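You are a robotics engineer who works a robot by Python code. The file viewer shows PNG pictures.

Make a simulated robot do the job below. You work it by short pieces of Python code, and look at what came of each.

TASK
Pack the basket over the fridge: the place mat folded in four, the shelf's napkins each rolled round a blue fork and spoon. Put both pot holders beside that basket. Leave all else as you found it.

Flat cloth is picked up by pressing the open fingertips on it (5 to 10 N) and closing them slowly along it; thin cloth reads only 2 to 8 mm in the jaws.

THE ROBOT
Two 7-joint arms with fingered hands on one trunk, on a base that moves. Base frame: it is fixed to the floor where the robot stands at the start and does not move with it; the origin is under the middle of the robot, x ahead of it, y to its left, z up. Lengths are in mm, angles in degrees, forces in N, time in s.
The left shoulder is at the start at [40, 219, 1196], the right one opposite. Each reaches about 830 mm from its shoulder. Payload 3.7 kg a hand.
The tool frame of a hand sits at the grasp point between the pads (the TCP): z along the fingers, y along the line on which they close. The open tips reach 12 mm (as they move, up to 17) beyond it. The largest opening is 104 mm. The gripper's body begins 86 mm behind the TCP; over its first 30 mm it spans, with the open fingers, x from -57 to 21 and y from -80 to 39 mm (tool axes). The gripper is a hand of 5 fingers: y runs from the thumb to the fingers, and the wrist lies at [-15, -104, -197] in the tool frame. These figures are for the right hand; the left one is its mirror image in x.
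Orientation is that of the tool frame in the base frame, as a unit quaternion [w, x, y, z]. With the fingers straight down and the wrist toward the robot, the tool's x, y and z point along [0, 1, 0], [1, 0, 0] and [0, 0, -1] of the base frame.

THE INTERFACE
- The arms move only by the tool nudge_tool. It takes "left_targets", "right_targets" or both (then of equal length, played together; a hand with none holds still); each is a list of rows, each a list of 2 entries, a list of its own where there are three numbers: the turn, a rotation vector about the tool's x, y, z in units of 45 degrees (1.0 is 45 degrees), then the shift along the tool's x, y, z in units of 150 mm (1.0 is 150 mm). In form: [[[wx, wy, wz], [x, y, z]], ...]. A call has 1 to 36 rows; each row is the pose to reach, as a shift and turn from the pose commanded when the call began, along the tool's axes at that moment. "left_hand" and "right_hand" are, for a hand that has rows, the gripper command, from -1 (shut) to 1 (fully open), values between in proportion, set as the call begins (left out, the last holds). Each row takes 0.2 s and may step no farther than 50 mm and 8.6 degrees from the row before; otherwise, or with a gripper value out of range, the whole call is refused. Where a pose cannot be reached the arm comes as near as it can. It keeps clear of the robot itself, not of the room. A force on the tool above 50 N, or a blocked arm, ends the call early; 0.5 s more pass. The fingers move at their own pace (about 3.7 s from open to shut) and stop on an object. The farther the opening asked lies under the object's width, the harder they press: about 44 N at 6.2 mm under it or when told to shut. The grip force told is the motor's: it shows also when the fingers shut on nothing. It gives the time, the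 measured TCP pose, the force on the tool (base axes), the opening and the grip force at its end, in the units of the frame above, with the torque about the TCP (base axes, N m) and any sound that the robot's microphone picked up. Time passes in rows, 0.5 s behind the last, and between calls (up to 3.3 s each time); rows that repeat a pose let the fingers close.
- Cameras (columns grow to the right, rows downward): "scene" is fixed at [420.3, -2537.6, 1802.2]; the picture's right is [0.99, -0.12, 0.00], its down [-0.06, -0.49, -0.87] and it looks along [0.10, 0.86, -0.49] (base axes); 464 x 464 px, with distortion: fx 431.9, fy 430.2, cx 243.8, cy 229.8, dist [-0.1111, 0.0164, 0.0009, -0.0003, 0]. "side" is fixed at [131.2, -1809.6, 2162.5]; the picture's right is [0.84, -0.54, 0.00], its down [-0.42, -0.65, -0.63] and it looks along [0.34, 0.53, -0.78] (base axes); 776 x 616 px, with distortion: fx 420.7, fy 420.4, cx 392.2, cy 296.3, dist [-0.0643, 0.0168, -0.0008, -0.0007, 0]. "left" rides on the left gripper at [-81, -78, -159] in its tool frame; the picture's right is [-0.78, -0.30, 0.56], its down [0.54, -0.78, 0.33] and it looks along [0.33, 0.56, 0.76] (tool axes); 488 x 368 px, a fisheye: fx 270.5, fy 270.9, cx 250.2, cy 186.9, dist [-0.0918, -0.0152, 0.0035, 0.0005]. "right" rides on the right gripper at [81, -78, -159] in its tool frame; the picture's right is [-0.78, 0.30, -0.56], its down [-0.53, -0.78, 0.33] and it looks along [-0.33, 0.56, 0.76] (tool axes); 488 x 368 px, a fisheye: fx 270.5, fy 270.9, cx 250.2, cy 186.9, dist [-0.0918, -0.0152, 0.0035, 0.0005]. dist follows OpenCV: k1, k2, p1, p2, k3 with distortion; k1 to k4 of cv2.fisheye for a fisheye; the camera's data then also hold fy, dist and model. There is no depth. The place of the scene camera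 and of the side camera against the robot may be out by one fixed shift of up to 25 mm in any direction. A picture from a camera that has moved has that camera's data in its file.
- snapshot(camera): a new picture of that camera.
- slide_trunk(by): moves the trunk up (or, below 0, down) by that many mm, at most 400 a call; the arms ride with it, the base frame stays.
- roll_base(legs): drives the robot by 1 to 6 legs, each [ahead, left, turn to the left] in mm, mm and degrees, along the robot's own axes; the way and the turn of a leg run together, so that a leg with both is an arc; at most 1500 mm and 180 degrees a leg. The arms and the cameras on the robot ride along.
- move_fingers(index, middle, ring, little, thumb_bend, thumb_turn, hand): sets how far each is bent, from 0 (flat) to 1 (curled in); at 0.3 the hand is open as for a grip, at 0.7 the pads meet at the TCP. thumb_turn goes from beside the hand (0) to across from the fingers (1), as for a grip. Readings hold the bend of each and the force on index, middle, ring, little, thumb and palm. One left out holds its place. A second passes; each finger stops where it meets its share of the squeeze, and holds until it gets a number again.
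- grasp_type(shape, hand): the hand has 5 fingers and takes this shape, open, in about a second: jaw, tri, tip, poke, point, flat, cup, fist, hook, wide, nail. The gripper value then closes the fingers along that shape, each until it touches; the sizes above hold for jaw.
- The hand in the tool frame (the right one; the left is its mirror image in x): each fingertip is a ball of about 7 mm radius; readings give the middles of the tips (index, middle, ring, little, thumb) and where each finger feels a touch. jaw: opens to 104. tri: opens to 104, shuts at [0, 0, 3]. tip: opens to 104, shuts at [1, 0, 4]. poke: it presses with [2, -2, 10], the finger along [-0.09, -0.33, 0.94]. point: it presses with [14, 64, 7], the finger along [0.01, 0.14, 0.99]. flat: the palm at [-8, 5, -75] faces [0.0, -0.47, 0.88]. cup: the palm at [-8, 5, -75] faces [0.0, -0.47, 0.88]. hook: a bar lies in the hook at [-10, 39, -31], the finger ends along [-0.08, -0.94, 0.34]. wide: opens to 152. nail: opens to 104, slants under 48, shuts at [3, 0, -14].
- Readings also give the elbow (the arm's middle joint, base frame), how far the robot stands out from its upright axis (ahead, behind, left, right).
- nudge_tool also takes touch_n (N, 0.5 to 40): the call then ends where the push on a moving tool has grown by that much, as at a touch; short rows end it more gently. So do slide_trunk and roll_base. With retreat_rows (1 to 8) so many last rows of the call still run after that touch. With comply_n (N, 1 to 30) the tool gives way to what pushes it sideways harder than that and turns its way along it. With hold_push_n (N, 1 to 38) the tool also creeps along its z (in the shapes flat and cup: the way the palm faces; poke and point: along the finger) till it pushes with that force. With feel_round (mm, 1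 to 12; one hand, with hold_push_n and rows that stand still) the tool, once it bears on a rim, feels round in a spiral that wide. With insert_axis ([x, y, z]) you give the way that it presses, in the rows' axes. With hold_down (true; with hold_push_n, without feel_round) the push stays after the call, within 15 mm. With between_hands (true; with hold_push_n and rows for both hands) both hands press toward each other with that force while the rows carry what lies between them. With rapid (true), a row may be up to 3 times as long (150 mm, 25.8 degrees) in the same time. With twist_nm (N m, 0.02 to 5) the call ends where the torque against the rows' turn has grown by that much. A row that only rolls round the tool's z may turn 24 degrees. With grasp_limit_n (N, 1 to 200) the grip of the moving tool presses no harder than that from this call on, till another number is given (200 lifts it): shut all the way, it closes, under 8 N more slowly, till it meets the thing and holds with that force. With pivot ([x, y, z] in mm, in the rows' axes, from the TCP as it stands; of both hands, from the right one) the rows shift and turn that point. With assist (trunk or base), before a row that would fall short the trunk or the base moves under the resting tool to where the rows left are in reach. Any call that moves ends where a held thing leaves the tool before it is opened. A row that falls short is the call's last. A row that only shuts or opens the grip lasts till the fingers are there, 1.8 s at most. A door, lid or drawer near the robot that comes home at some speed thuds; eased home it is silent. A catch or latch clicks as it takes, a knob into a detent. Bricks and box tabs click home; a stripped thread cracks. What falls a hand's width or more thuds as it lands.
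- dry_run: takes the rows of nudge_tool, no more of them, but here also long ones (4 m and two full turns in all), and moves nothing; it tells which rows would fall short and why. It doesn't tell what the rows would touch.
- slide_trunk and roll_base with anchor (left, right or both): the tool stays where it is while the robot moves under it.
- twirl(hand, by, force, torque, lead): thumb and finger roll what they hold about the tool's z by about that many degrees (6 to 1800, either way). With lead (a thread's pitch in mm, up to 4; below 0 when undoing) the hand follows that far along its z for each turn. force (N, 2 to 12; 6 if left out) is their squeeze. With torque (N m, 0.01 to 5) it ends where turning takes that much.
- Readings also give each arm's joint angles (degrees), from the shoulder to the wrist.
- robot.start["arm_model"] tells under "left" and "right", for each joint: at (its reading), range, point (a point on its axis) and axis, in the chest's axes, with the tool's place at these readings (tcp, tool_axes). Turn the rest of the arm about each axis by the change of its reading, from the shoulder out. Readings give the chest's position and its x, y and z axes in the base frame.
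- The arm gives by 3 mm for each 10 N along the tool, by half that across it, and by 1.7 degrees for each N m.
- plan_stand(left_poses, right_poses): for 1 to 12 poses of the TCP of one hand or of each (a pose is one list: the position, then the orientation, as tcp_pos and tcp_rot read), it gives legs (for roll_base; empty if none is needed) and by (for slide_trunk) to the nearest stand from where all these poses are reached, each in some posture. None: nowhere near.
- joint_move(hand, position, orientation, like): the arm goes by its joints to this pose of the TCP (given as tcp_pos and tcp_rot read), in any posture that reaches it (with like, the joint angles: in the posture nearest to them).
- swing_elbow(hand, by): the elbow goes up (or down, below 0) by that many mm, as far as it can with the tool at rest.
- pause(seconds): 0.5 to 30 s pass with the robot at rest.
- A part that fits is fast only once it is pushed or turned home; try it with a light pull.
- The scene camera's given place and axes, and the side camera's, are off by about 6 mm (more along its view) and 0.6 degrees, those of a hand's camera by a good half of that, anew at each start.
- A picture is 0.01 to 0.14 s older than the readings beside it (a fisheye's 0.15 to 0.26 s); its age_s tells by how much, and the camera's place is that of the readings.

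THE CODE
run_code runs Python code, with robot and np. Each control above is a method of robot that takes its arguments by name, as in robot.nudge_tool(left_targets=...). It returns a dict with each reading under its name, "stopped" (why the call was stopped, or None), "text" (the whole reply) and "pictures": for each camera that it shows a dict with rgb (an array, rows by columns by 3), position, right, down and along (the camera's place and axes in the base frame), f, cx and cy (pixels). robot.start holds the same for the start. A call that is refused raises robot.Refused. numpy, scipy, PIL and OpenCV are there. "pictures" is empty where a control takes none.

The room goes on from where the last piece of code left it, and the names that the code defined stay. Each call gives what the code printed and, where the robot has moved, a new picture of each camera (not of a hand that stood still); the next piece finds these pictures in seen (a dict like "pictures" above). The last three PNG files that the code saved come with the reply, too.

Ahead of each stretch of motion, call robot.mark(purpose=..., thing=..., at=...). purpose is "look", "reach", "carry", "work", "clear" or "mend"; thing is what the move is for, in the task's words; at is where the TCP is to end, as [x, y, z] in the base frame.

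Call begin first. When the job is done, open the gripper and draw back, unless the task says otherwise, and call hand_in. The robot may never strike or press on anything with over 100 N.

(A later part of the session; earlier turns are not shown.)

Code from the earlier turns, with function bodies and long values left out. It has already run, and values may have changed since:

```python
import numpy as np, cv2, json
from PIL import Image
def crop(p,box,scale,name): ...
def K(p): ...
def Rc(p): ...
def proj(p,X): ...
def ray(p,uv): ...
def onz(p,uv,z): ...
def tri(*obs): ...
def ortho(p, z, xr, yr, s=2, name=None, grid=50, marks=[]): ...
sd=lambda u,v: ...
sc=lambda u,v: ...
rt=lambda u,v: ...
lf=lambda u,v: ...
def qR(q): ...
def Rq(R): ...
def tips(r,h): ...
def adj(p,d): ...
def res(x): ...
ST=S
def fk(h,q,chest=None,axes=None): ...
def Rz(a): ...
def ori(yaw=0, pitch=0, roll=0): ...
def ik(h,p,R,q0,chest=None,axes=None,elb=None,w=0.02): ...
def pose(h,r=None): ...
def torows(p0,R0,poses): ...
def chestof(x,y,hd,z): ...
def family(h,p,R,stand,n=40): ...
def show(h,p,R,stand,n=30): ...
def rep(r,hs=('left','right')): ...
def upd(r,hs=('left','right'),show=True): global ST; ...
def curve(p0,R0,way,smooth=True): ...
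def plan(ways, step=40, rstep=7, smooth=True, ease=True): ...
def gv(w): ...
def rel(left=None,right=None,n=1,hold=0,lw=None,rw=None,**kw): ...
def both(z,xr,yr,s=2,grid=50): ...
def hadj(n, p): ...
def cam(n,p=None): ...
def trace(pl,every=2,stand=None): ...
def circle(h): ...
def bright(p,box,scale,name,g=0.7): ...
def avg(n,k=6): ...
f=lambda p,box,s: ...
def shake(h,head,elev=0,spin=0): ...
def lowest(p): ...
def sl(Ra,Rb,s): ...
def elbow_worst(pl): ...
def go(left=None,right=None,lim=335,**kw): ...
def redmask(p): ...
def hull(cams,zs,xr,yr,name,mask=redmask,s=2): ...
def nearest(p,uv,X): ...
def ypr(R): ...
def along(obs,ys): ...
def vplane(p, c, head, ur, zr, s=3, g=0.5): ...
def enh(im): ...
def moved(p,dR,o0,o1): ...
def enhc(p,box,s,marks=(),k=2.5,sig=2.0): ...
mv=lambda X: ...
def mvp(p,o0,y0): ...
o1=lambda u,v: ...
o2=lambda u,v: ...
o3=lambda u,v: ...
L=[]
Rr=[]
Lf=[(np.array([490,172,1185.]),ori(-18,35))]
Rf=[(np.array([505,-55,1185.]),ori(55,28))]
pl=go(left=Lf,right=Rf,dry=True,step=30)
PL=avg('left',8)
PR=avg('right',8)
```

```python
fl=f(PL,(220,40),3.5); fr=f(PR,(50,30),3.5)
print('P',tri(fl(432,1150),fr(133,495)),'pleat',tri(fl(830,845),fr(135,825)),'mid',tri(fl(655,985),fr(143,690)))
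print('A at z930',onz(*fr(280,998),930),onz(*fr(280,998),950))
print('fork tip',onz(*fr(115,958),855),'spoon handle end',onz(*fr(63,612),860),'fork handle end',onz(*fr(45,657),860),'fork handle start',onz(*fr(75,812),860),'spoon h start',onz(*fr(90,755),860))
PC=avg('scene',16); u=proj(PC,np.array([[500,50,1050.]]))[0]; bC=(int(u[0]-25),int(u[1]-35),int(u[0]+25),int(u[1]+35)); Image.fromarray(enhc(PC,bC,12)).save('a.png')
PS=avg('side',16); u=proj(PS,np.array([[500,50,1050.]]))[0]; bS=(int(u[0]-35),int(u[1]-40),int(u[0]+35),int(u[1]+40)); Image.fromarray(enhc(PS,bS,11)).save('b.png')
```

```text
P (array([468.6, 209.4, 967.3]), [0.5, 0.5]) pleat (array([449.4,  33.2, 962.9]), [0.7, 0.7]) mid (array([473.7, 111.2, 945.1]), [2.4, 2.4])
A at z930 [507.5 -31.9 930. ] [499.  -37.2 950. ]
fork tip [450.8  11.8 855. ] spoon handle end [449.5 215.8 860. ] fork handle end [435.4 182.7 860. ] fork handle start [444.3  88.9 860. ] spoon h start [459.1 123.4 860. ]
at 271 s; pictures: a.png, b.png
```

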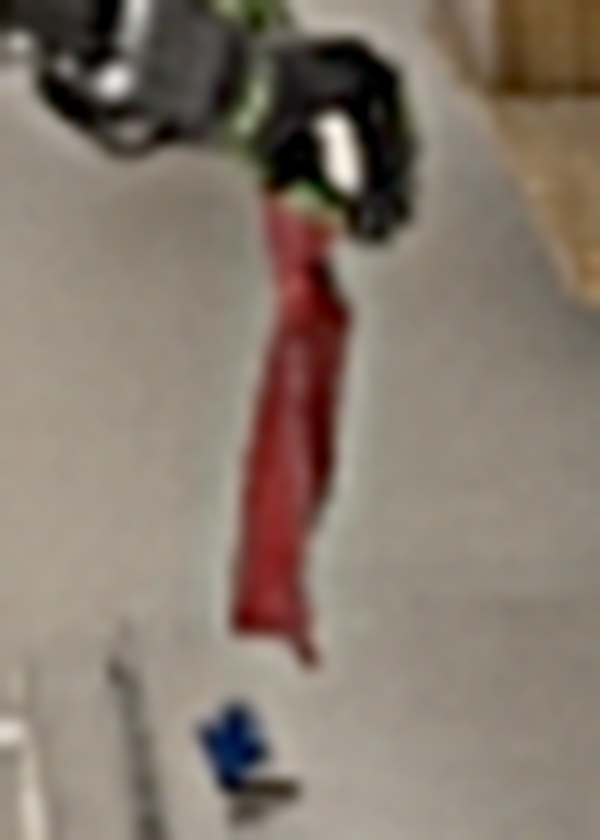

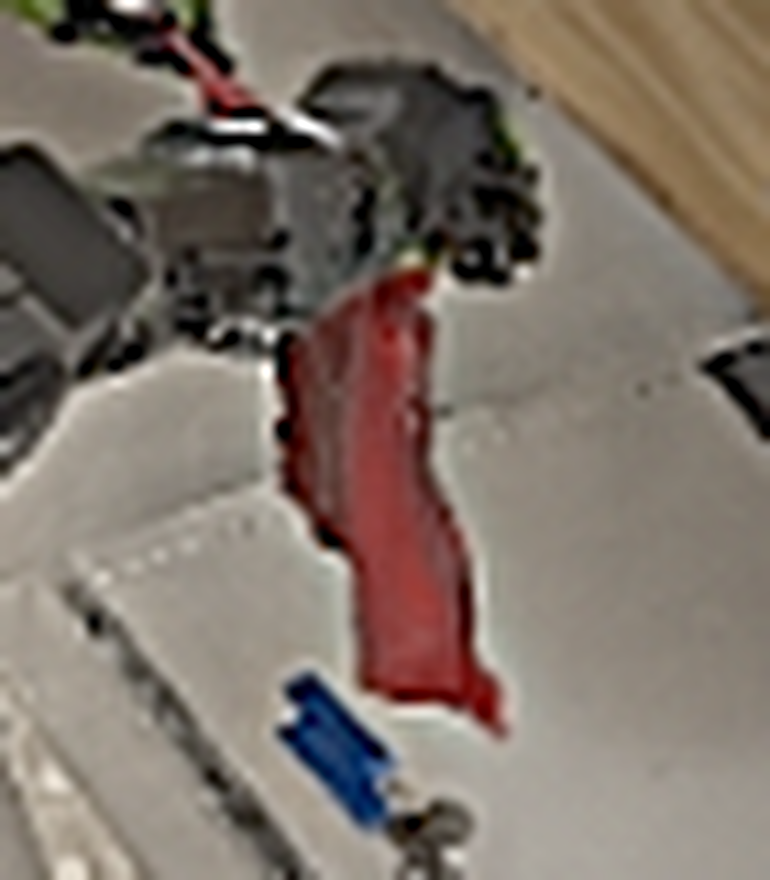

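```python
way=[(542,1105,205,35),(595,1030,228,35),(608,968,234,35),(550,922,235,32),(428,884,235,28)]
L=[(np.array([x-8,y,z],float),ori(-6,p)) for x,z,y,p in way]
Rr=[(np.array([x+8-(10 if i==4 else 0),y-225,z],float),ori(50,p-8)) for i,(x,z,y,p) in enumerate(way)]
pl=go(left=L,right=Rr,dry=True,step=28); trace(pl,3); print(elbow_worst(pl))
print('left cam: spoon h start',onz(*fl(685,1062),860),'fork h start',onz(*fl(750,1025),860),'tip',onz(*fl(855,890),855))
```

```text
18 rows: every row is in reach
l [ 495.  177. 1174.] [ 29.  44.  12. 118.  57. -74.   2.] 0.0 E [ 142.  288. 1037.] W [ 308.  247. 1275.]
l [ 534.  205. 1106.] [ 23.  37.  10. 114.  42. -65.   3.] 0.0 E [ 129.  261. 1002.] W [ 338.  241. 1208.]
l [ 582.  226. 1042.] [ 23.  34.   7.  99.  43. -52.  -7.] 0.0 E [134. 247. 993.] W [ 386.  262. 1143.]
l [599. 234. 961.] [ 20.  32.   4.  88.  47. -40. -16.] 0.0 E [124. 234. 979.] W [ 403.  270. 1064.]
l [531. 235. 917.] [  5.  32.  10.  98.  47. -39. -15.] 0.0 E [ 57. 239. 962.] W [ 341.  270. 1030.]
l [457. 235. 889.] [-10.  32.  16. 108.  49. -38. -16.] 0.0 E [-15. 239. 960.] W [ 272.  270. 1011.]
l [420. 235. 884.] [-18.  32.  20. 113.  51. -38. -16.] 0.0 E [-51. 238. 966.] W [ 238.  269. 1009.]
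r [ 510.  -49. 1174.] [ 129.   14. -128.   96. -134.    5.  -96.] 0.0 E [ 265. -434. 1411.] W [ 415. -207. 1300.]
r [ 550.  -20. 1106.] [ 114.    9. -123.   86. -140.   12.  -96.] 0.0 E [ 307. -405. 1345.] W [ 444. -170. 1234.]
r [ 598.    1. 1042.] [ 103.    1. -125.   67. -142.    5.  -98.] 0.0 E [ 326. -361. 1286.] W [ 492. -149. 1170.]
r [615.   9. 961.] [  90.   -3. -123.   53. -147.    2. -102.] 0.0 E [ 330. -337. 1213.] W [ 509. -140. 1091.]
r [546.  10. 917.] [  82.    4. -113.   70. -159.   17. -103.] 0.0 E [ 328. -374. 1176.] W [ 445. -133. 1056.]
r [467.  10. 889.] [  69.   10.  -99.   87. -162.   34. -116.] 0.0 E [ 308. -406. 1109.] W [ 370. -129. 1036.]
r [426.  10. 884.] [  45.    9.  -73.   94. -162.   48. -147.] 1.2 E [ 240. -404. 1005.] W [ 333. -127. 1034.]
292.7247791250437
left cam: spoon h start [466.6 116.  860. ] fork h start [453.9  83.8 860. ] tip [461.    3.9 855. ]
at 271 s; pictures: scene, side
```

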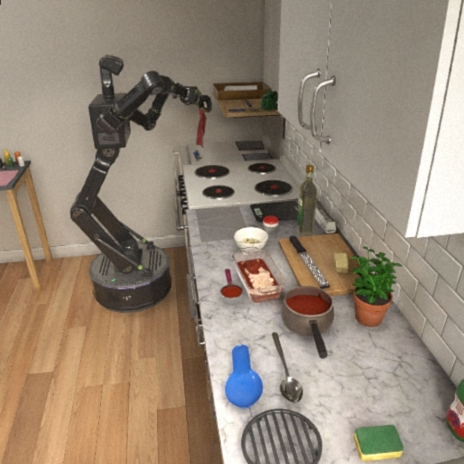

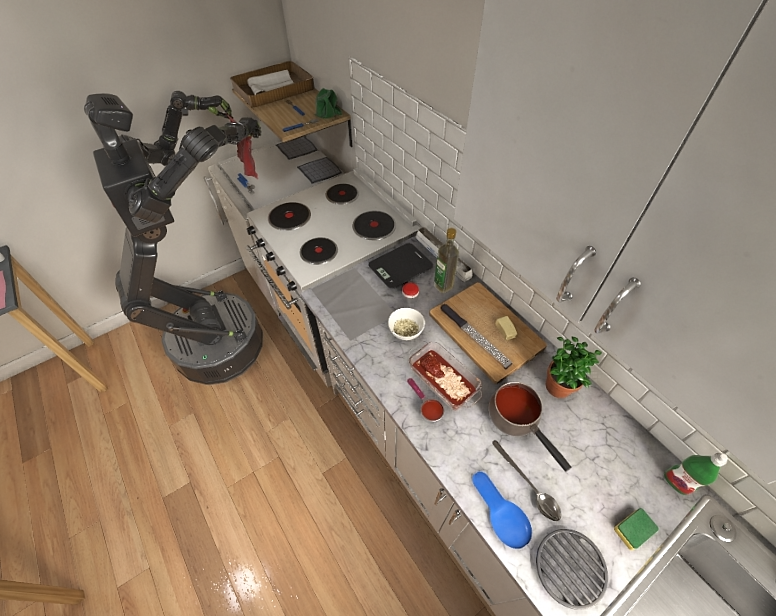

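```python
robot.mark(purpose='carry',thing='red napkin',at=[420,235,884])
go(left=L,right=Rr,step=28,hold=1)
```

```text
t 275.1 stopped: None
  left [420.9 234.2 883.4] ypr [-6.  28.2  0. ] F [-0.2, -0.6, 0.2] w 0.0 g 43.8 ff [0.1, 0.1, 0.1, 0.0, 0.0, 0.0] 
      q [-19.  32.  20. 113.  50. -37. -15.] elb [-53.2, 239.0, 968.0]
  right [426.6  10.9 884.1] ypr [49.8 20.1  0.1] F [0.7, 0.7, 0.1] w 0.0 g 44.0 ff [0.0, 0.0, 0.1, 0.1, 0.0, 0.0] 
      q [  54.   11.  -84.   95. -164.   45. -132.] elb [270.2, -415.1, 1042.0]
  base [-30.5, -155.7, 0.2] chest z 1224.2 ["left joints allow a turn about the tool's z of: [200.0, -50.0]", "right joints allow a turn about the tool's z of: [0.0, -50.0]", 'stops so far: 1']
at 275 s; pictures: scene, right, left, side
```

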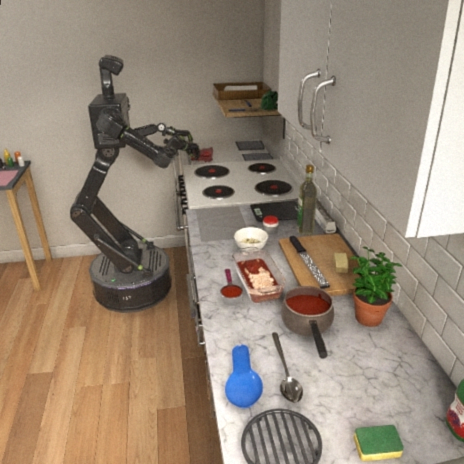

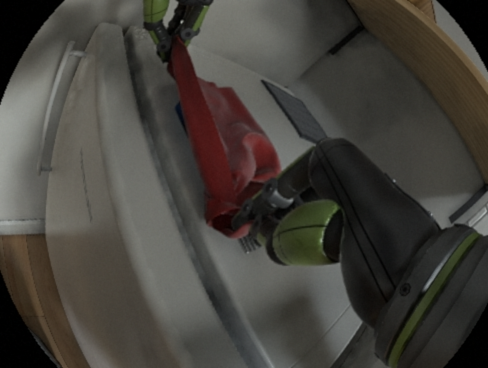

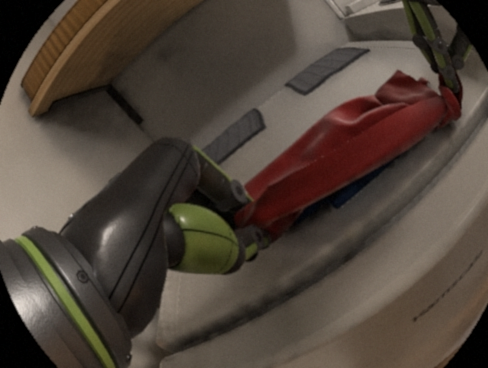

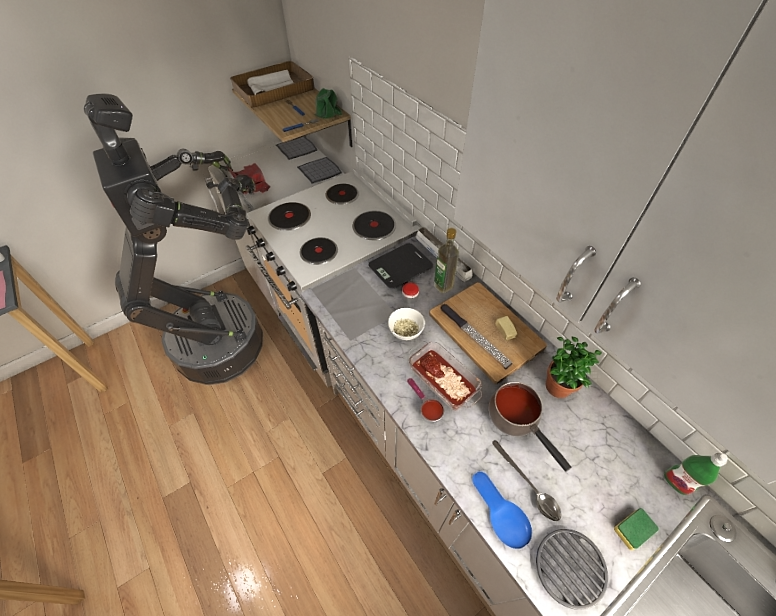

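```python
PL=avg('left',8); PR=avg('right',8)
bright(PL,(220,40,488,280),4.5,'a.png',0.55); bright(PR,(130,20,320,280),4.5,'b.png',0.55)
PS=avg('side',16); u=proj(PS,np.array([[500,100,860.]]))[0]; bS=(int(u[0]-35),int(u[1]-30),int(u[0]+35),int(u[1]+30)); Image.fromarray(enhc(PS,bS,12)).save('c.png')
```

```text
at 275 s; pictures: a.png, b.png, c.png
```

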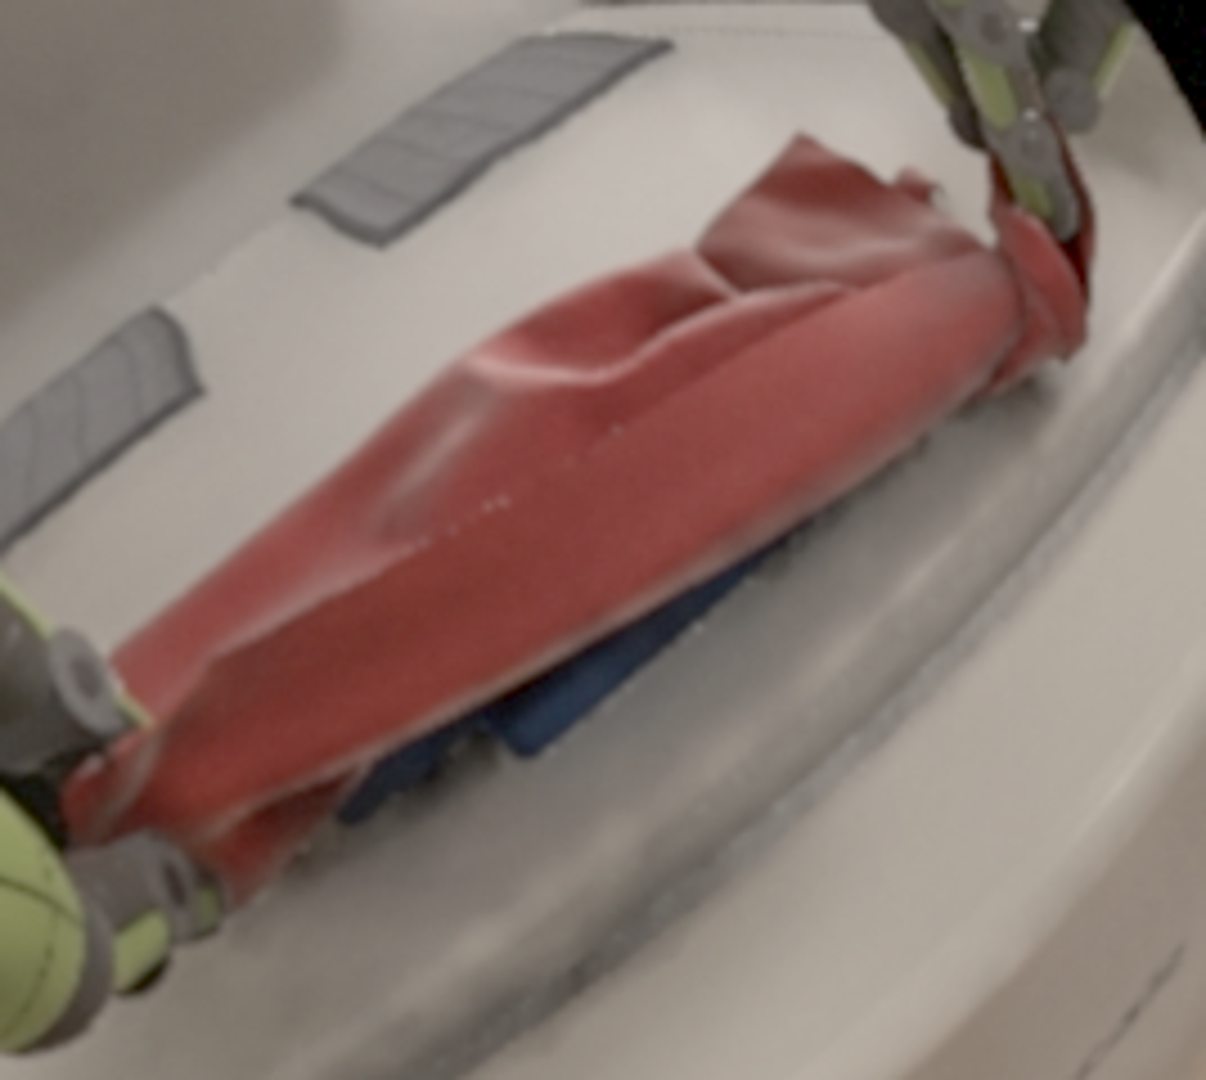

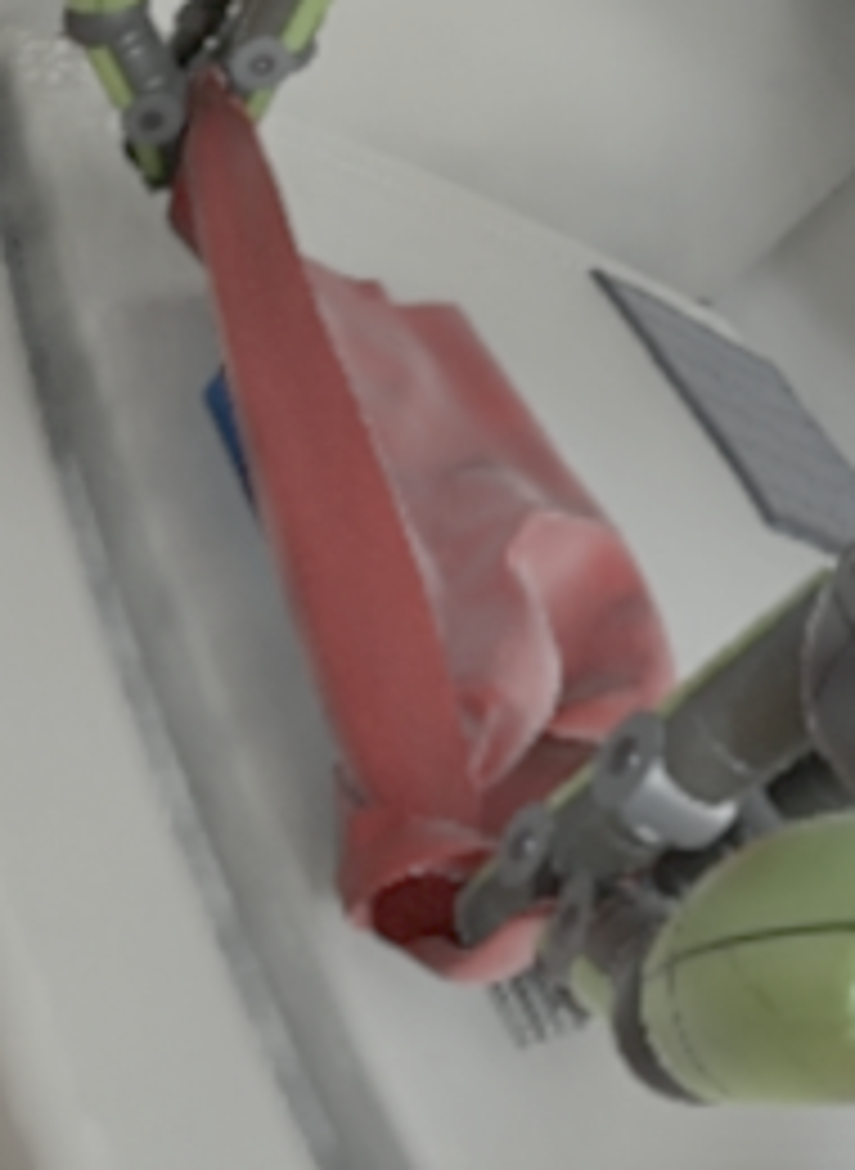

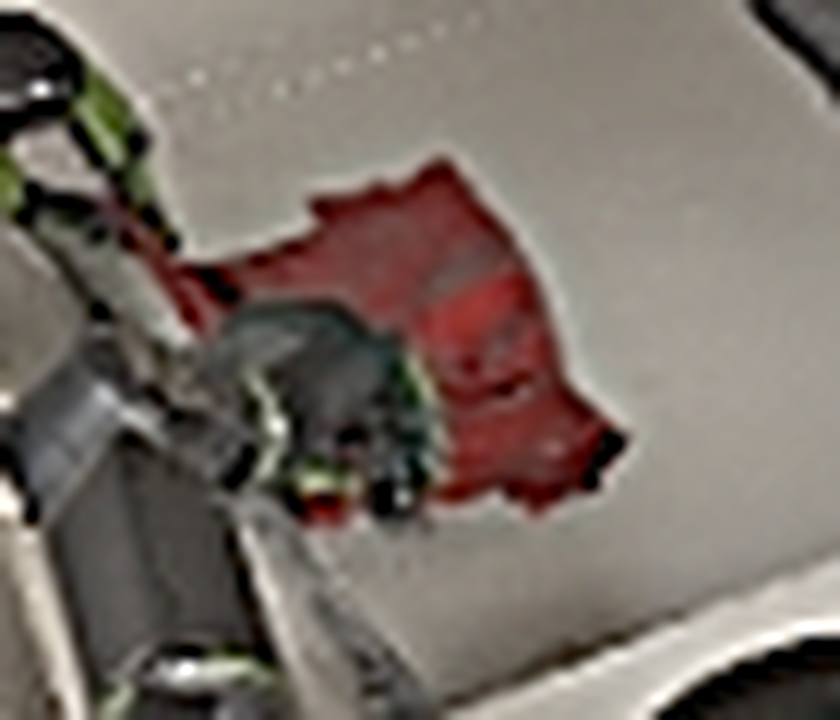

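```python
p,R=pose('right')
robot.mark(purpose='clear',thing='red napkin',at=[405,-25,945])
go(right=[(p+[0,2,1],R),(p+[-4,-4,14],R),(np.array([415,-22,950.]),ori(35,10))],step=9,rstep=5,rw=36,ease=False)
```

```text
t 277.7 stopped: None
  right [414.2 -21.9 950.2] ypr [35.  10.2  0. ] F [-0.3, -0.3, -0.4] w 36.3 g 0.1 ff [0.0, 0.1, 0.0, 0.0, 0.1, 0.0] 
      q [  62.    9.  -80.  105. -155.   74. -122.] elb [294.2, -404.8, 1079.0]
  base [-30.5, -155.7, 0.2] chest z 1224.7 ["right joints allow a turn about the tool's z of: [110.0, -40.0]", 'stops so far: 1']
at 278 s; pictures: scene, right, side
```

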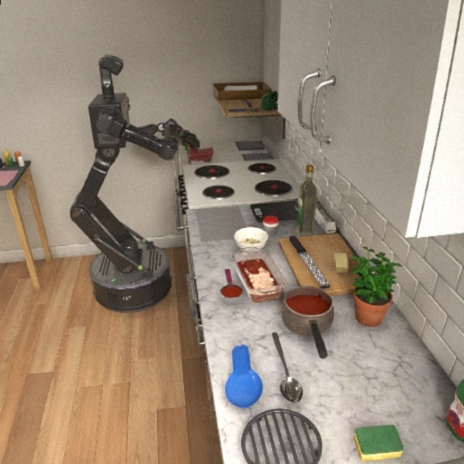

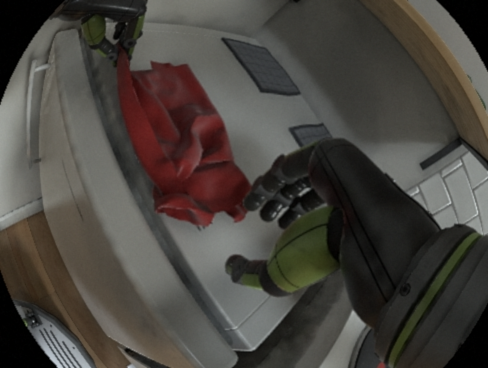

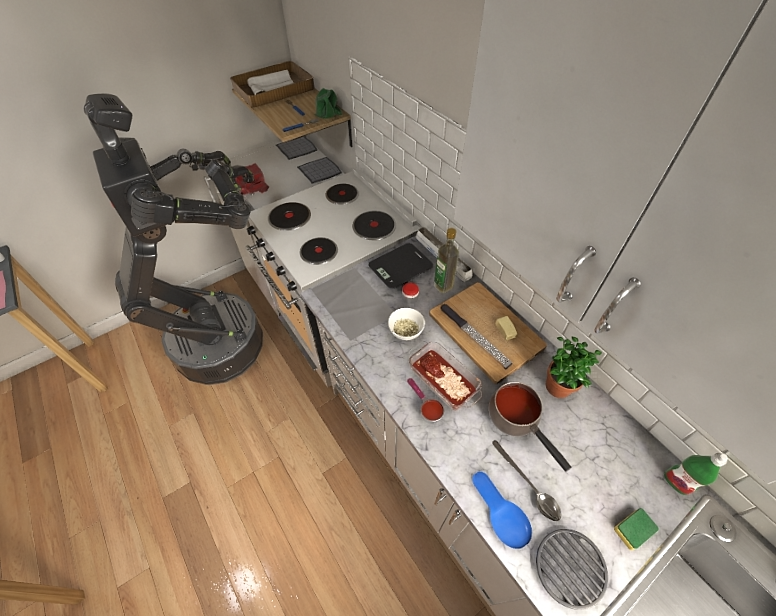

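```python
PL=avg('left',10); PR=avg('right',10)
bright(PL,(220,20,488,280),4.5,'a.png',0.55); bright(PR,(100,40,290,250),6,'b.png',0.55)
q=dict(PR); q['rgb']=(255*(PR['rgb']/255.)**0.6).astype(np.uint8); ortho(q,865,(350,650),(-80,300),3,'c.png');
```

```text
at 278 s; pictures: a.png, b.png, c.png
```

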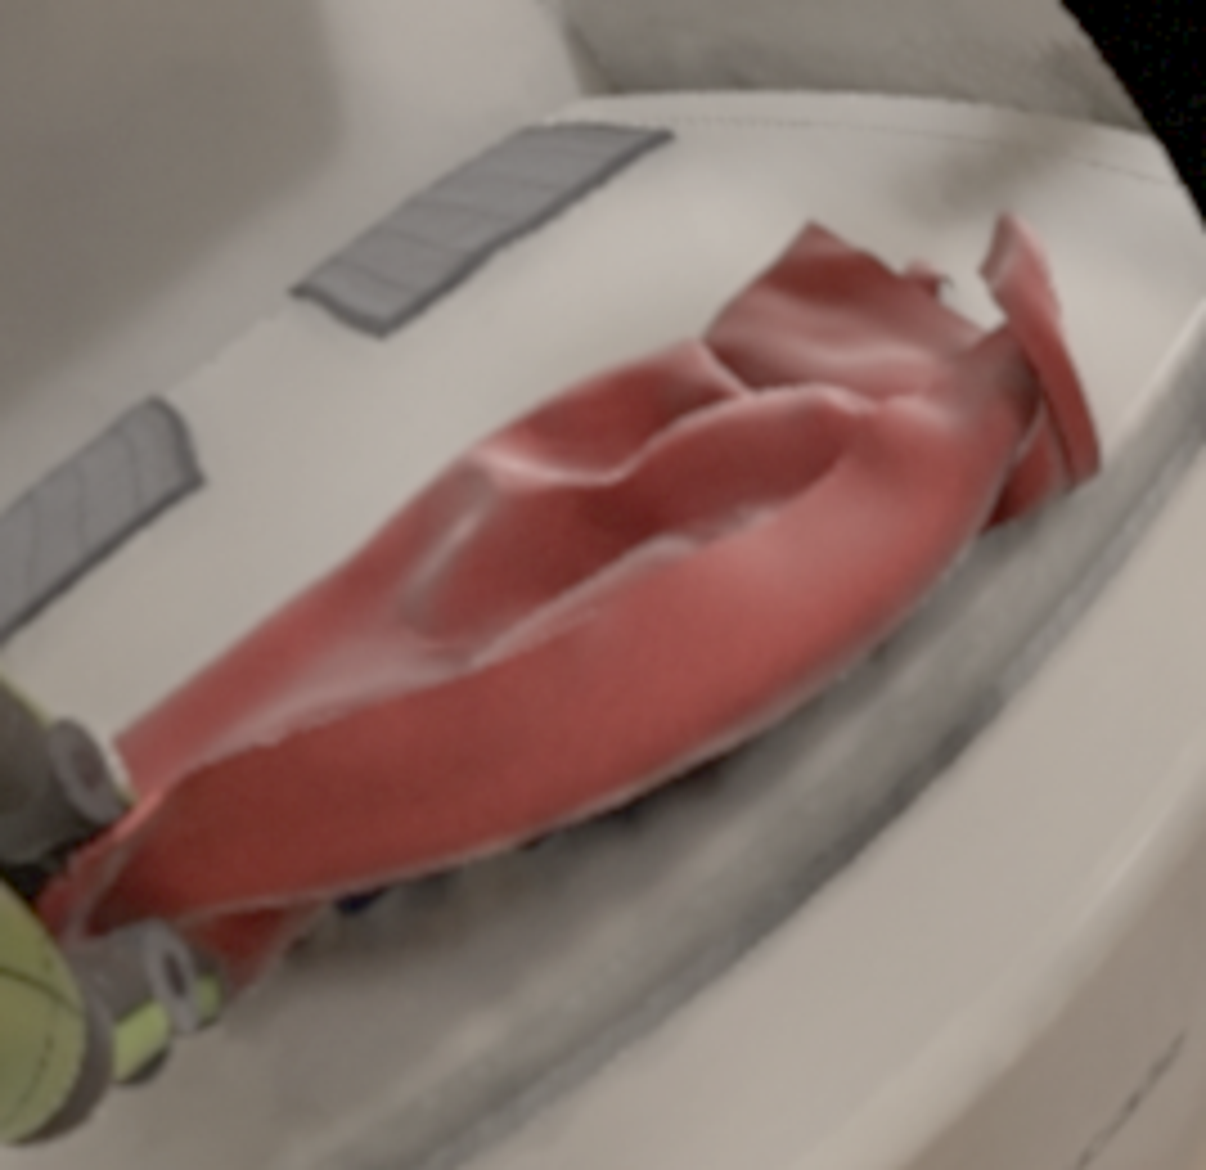

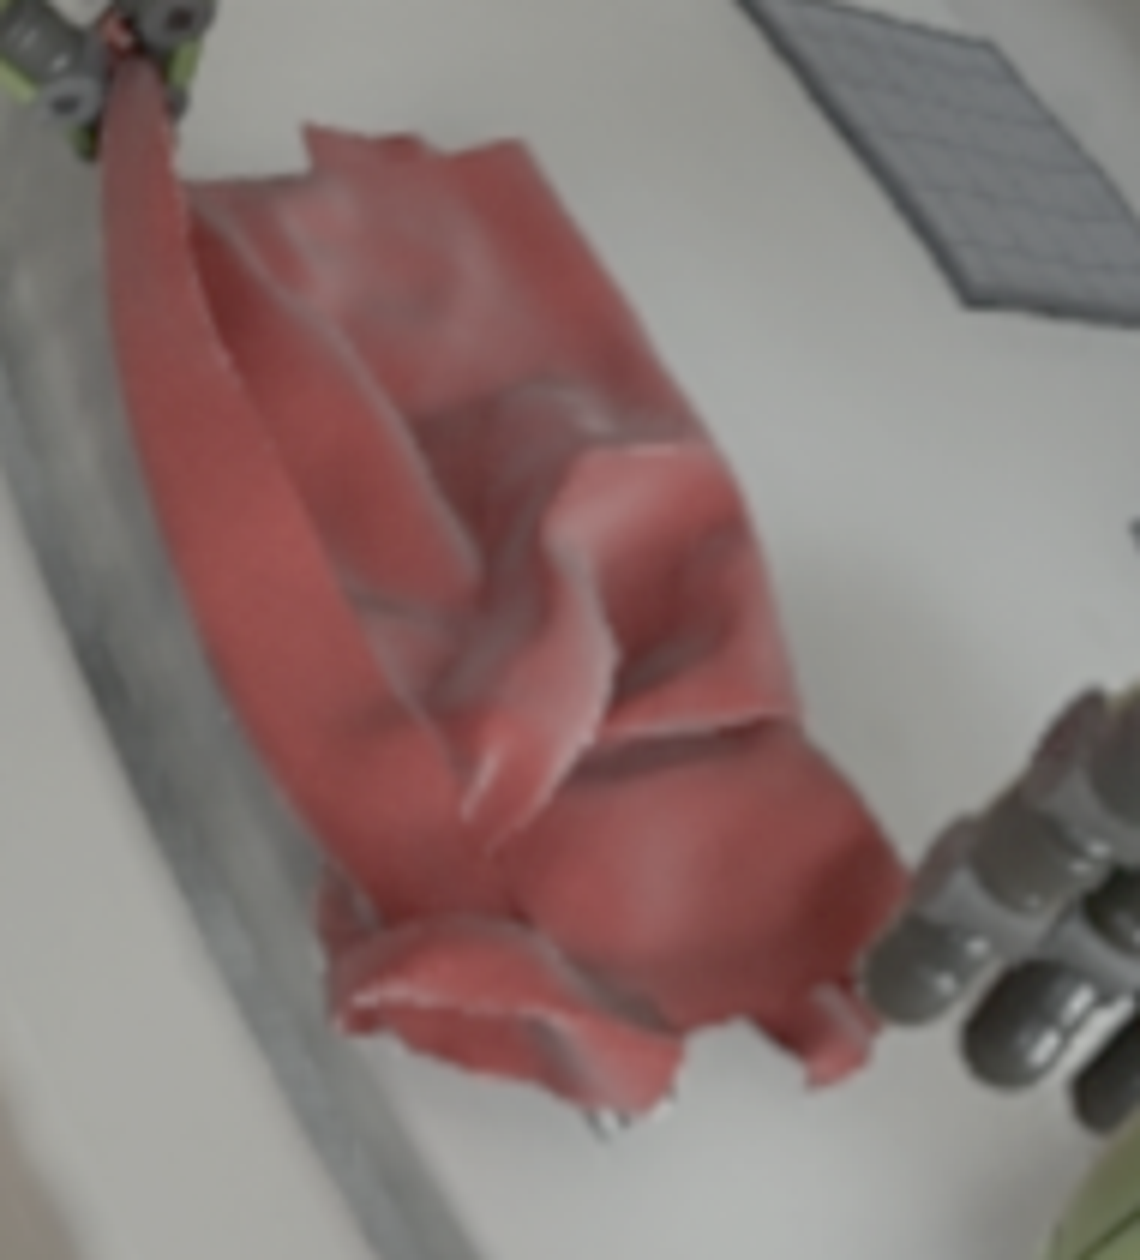

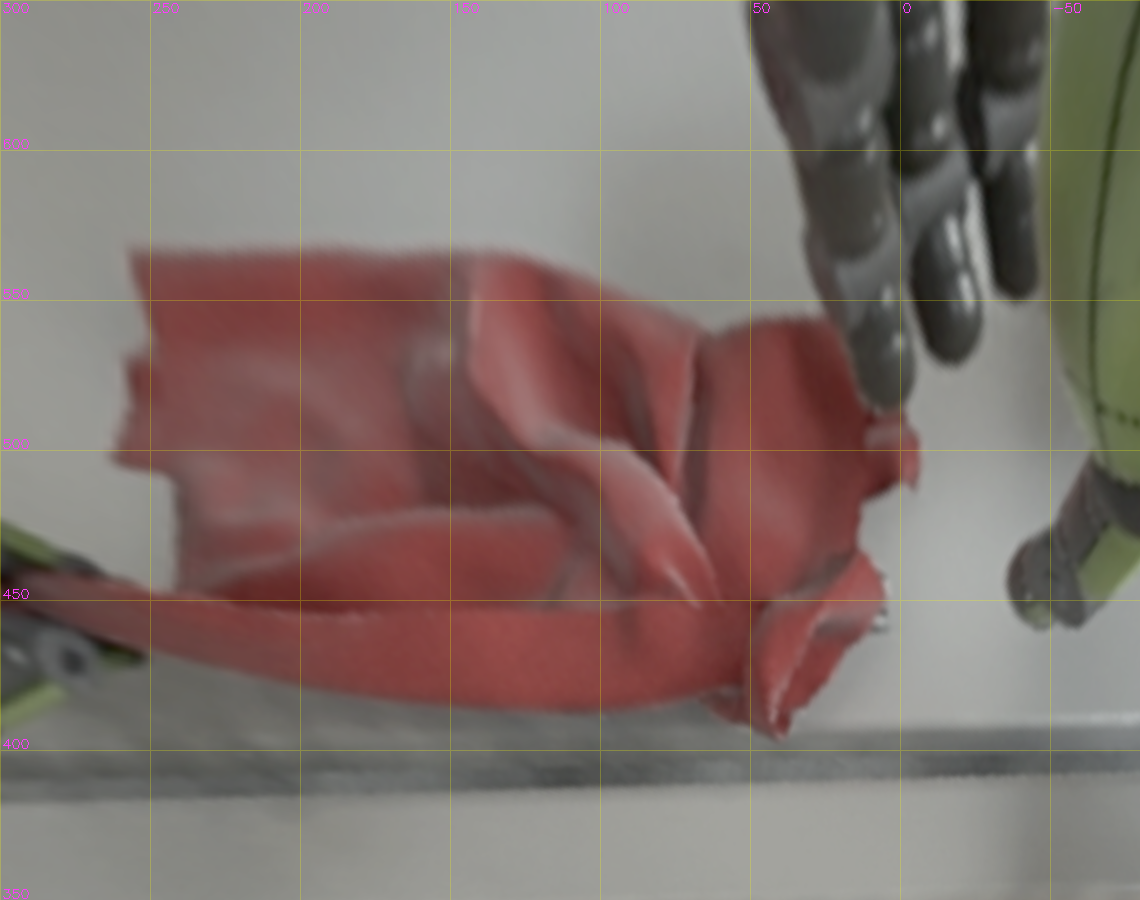

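```python
fl=f(PL,(220,20),4.5); fr=f(PR,(100,40),6)
for nm,a,b in(('tip1',(1003,213),(625,1113)),('tip2',(980,272),(685,1045)),('near',(1100,465),(338,1022)),('low',(985,528),(325,870)),('top',(1055,320),(520,1010)),('A',(950,285),(808,1085)),('bandend',(880,405),(470,810)),('foldR',(812,222),(908,880))):
    print(nm,tri(fl(*a),fr(*b)))
def up(p,box,s,name,g=0.55):
    im=(255*(p['rgb']/255.)**g).astype(np.uint8); Image.fromarray(enh(cv2.resize(im[box[1]:box[3],box[0]:box[2]],None,fx=s,fy=s,interpolation=cv2.INTER_CUBIC))).save(name)
PL=avg('left',30); PR=avg('right',30)
up(PL,(390,55,480,155),10,'a.png'); up(PR,(140,150,240,240),11,'b.png')
```

```text
tip1 (array([439.9,   7.2, 882.3]), [4.9, 4.9])
tip2 (array([461.7,  11.6, 868.6]), [1.6, 1.6])
near (array([406.5,  41.4, 856.2]), [3.0, 3.0])
low (array([420.3,  68.7, 853.3]), [2.6, 2.6])
top (array([425.8,  26.3, 875.2]), [4.9, 4.9])
A (array([499.2,  -4.4, 849.1]), [2.3, 2.3])
bandend (array([446.2,  66.3, 869.2]), [0.5, 0.5])
foldR (array([522.6,  19.4, 877.3]), [4.5, 4.5])
at 278 s; pictures: a.png, b.png
```

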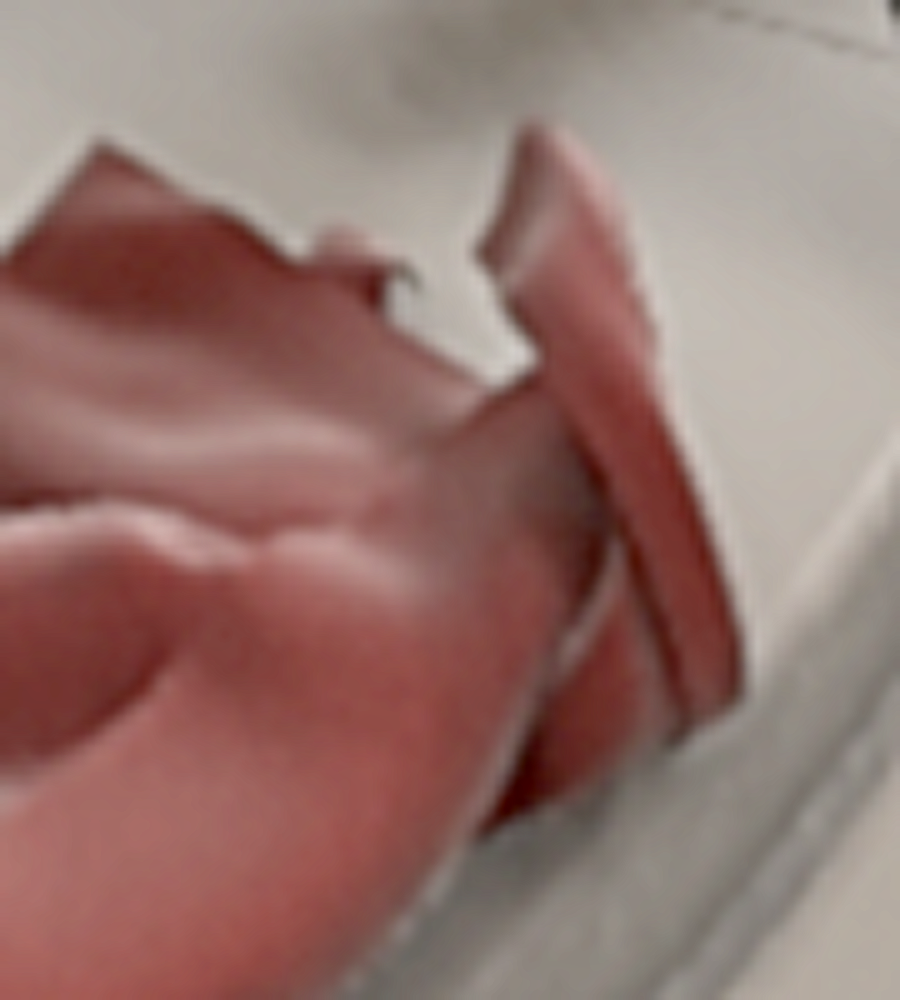

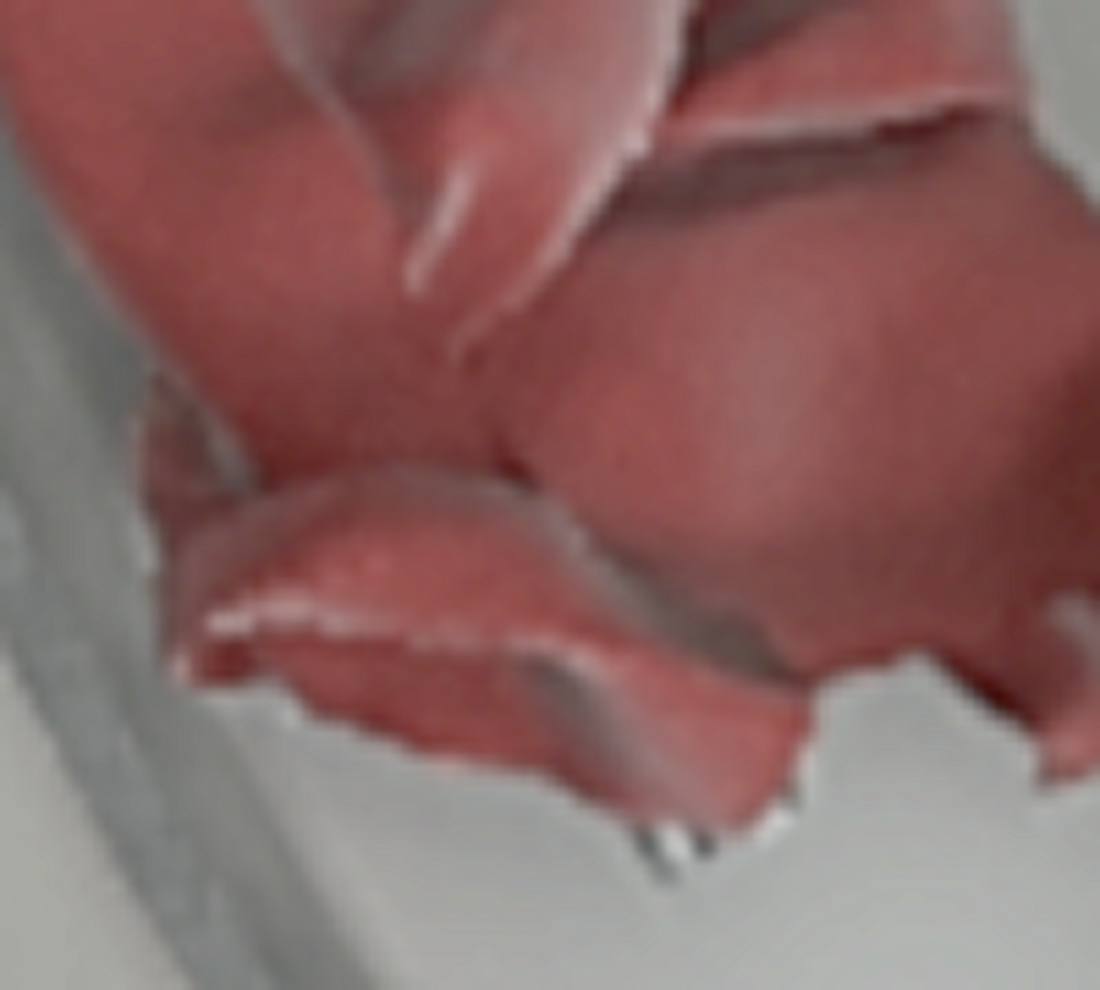

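```python
p,R=pose('left')
robot.mark(purpose='reach',thing='fork and spoon under the red napkin',at=[456,138,915])
rel(left=(-6,3,-6),n=3,hold=1,lw=50)
p,R=pose('left')
go(left=[(p+[-14,14,16],R),(np.array([415,225,935.]),ori(0,16)),(np.array([452,140,922.]),ori(5,0))],step=25,rstep=6)
```

```text
t 279.5 stopped: None
  left [414.8 237.5 878.2] ypr [-6.  28.  -0.2] F [0.0, -0.2, 0.3] w 50.1 g 0.1 ff [0.0, 0.0, 0.0, 0.0, 0.0, 0.0] 
      q [-20.  32.  20. 113.  52. -36. -16.] elb [-58.9, 240.9, 972.0]
  base [-30.5, -155.7, 0.2] chest z 1225.2 ["left joints allow a turn about the tool's z of: [200.0, -50.0]", 'stops so far: 1']
t 281.8 stopped: None
  left [452.2 139.6 922.6] ypr [5.1 0.  0.3] F [0.1, -0.2, 0.3] w 50.1 g 0.1 ff [0.0, 0.0, 0.0, 0.1, 0.0, 0.0] 
      q [ 16.  31.  -6. 117.  23. -91.  22.] elb [109.0, 226.1, 969.0]
  base [-30.5, -155.7, 0.2] chest z 1224.8 ["left joints allow a turn about the tool's z of: [210.0, -90.0]", 'stops so far: 1']
at 282 s; pictures: scene, left, side
```

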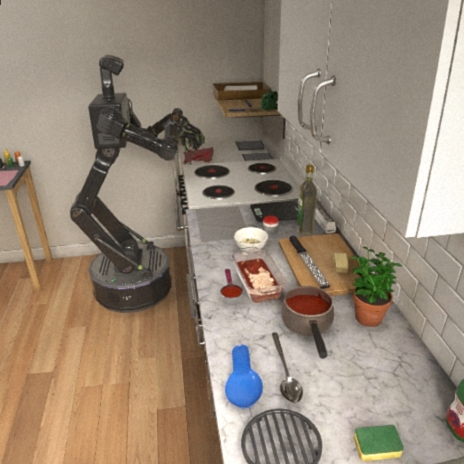

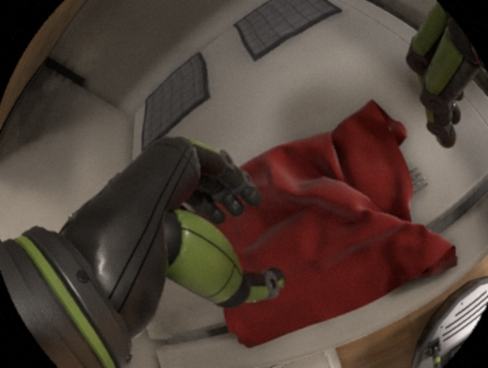

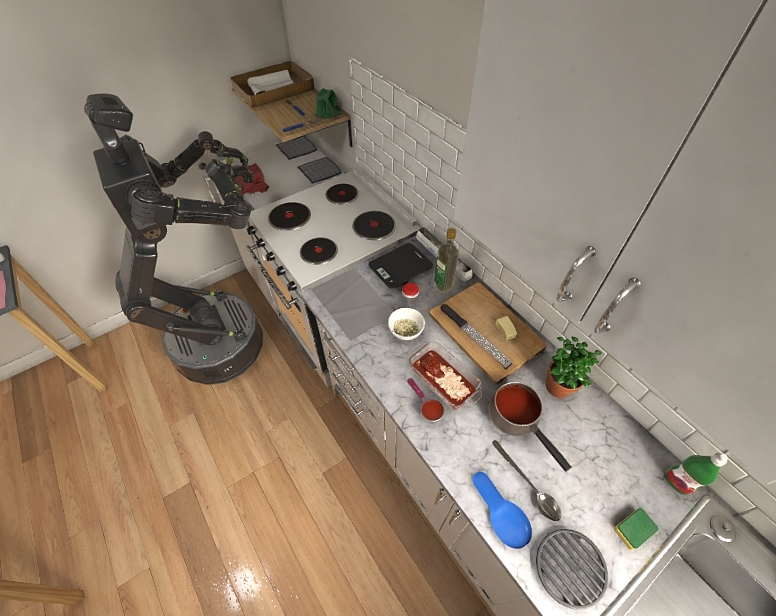

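```python
def gam(p,g=0.55):
    q=dict(p); q['rgb']=(255*(p['rgb']/255.)**g).astype(np.uint8); return q
PL=avg('left',12); PR=avg('right',12)
ortho(gam(PL),856,(330,620),(-60,300),3,'a.png'); ortho(gam(PR),856,(330,620),(-60,300),3,'b.png');
```

```text
at 282 s; pictures: a.png, b.png
```

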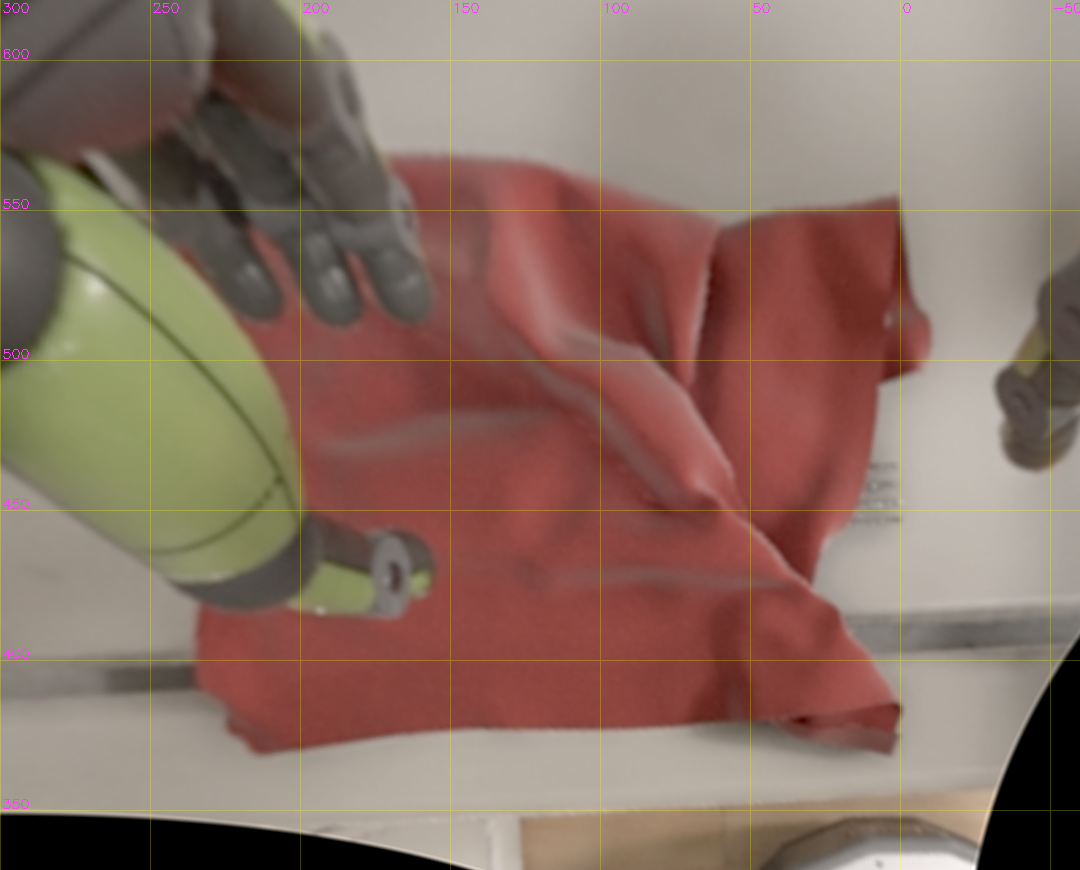

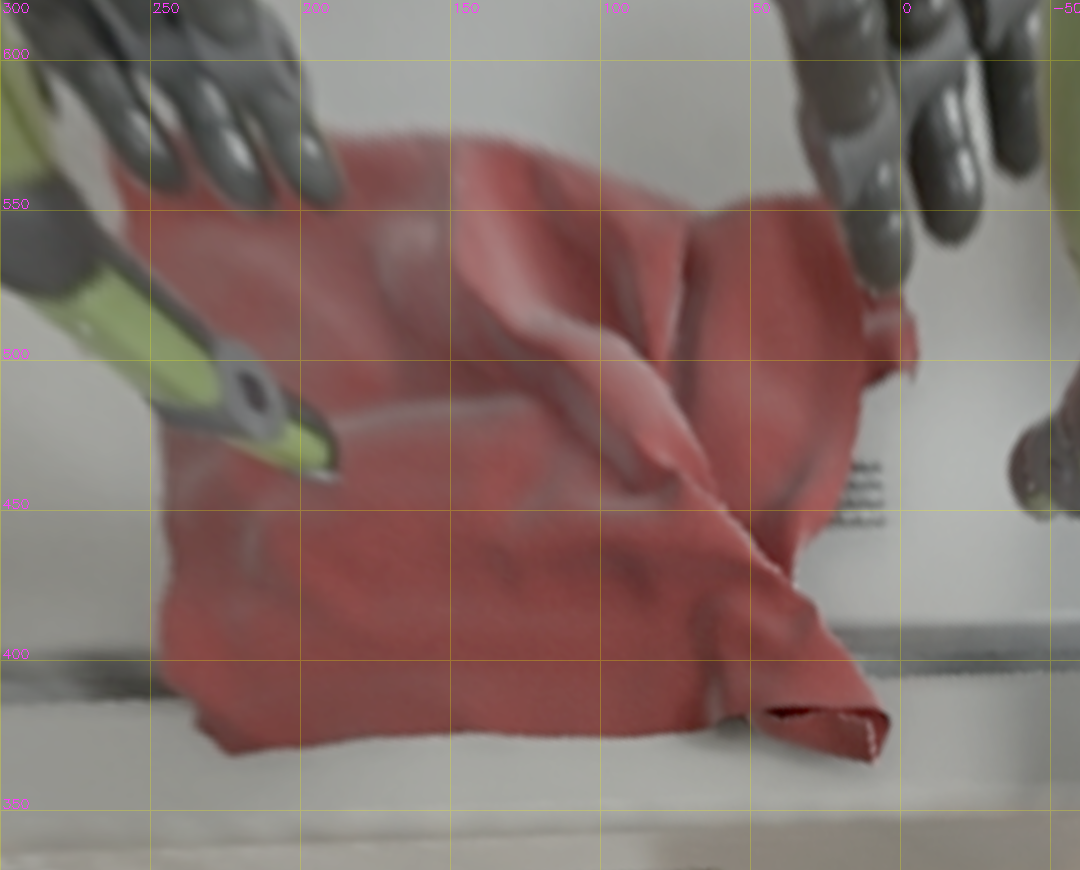

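```python
R=ori(5,0)
robot.mark(purpose='reach',thing='fork and spoon under the red napkin',at=[457,140,863])
go(left=[(np.array([457,140,880.]),R)],lw=46,step=25)
rel(left=(0,0,-24),n=4,touch_n=3)
print(tips(ST,'left').round())
```

```text
t 282.6 stopped: None
  left [457.  140.2 879. ] ypr [ 4.9 -0.3 -0.2] F [-0.2, -0.4, 0.4] w 44.9 g 0.1 ff [0.0, 0.1, 0.0, 0.0, 0.1, 0.0] 
      q [ 12.  30.  -7. 112.  21. -83.  21.] elb [91.9, 218.9, 959.1]
  base [-30.5, -155.7, 0.2] chest z 1224.8 ["left joints allow a turn about the tool's z of: [200.0, -90.0]", 'stops so far: 1']
t 284.2 stopped: stopped in row 4 (left hand): the force on the tool changed by as much as was asked; the commanded pose now lies on the row's line, as far along as the tool got
  left [457.2 140.  861.2] ypr [ 4.9 -0.1 -0.2] F [-0.3, -0.1, 1.7] w 46.1 g 0.0 ff [0.0, 0.0, 0.0, 0.1, 0.0, 0.1] 
      q [ 11.  29.  -7. 110.  20. -79.  21.] elb [85.1, 216.9, 956.0]
  base [-30.5, -155.7, 0.2] chest z 1224.8 ["left joints allow a turn about the tool's z of: [200.0, -80.0]", 'stops so far: 1', "stopped in row 4 (left hand): the force on the tool changed by as much as was asked; the commanded pose now lies on the row's line, as far along as the tool got"]
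[[488. 137. 857.]
 [486. 154. 858.]
 [486. 171. 861.]
 [487. 186. 873.]
 [426. 138. 858.]]
at 284 s; pictures: scene, left, side
```

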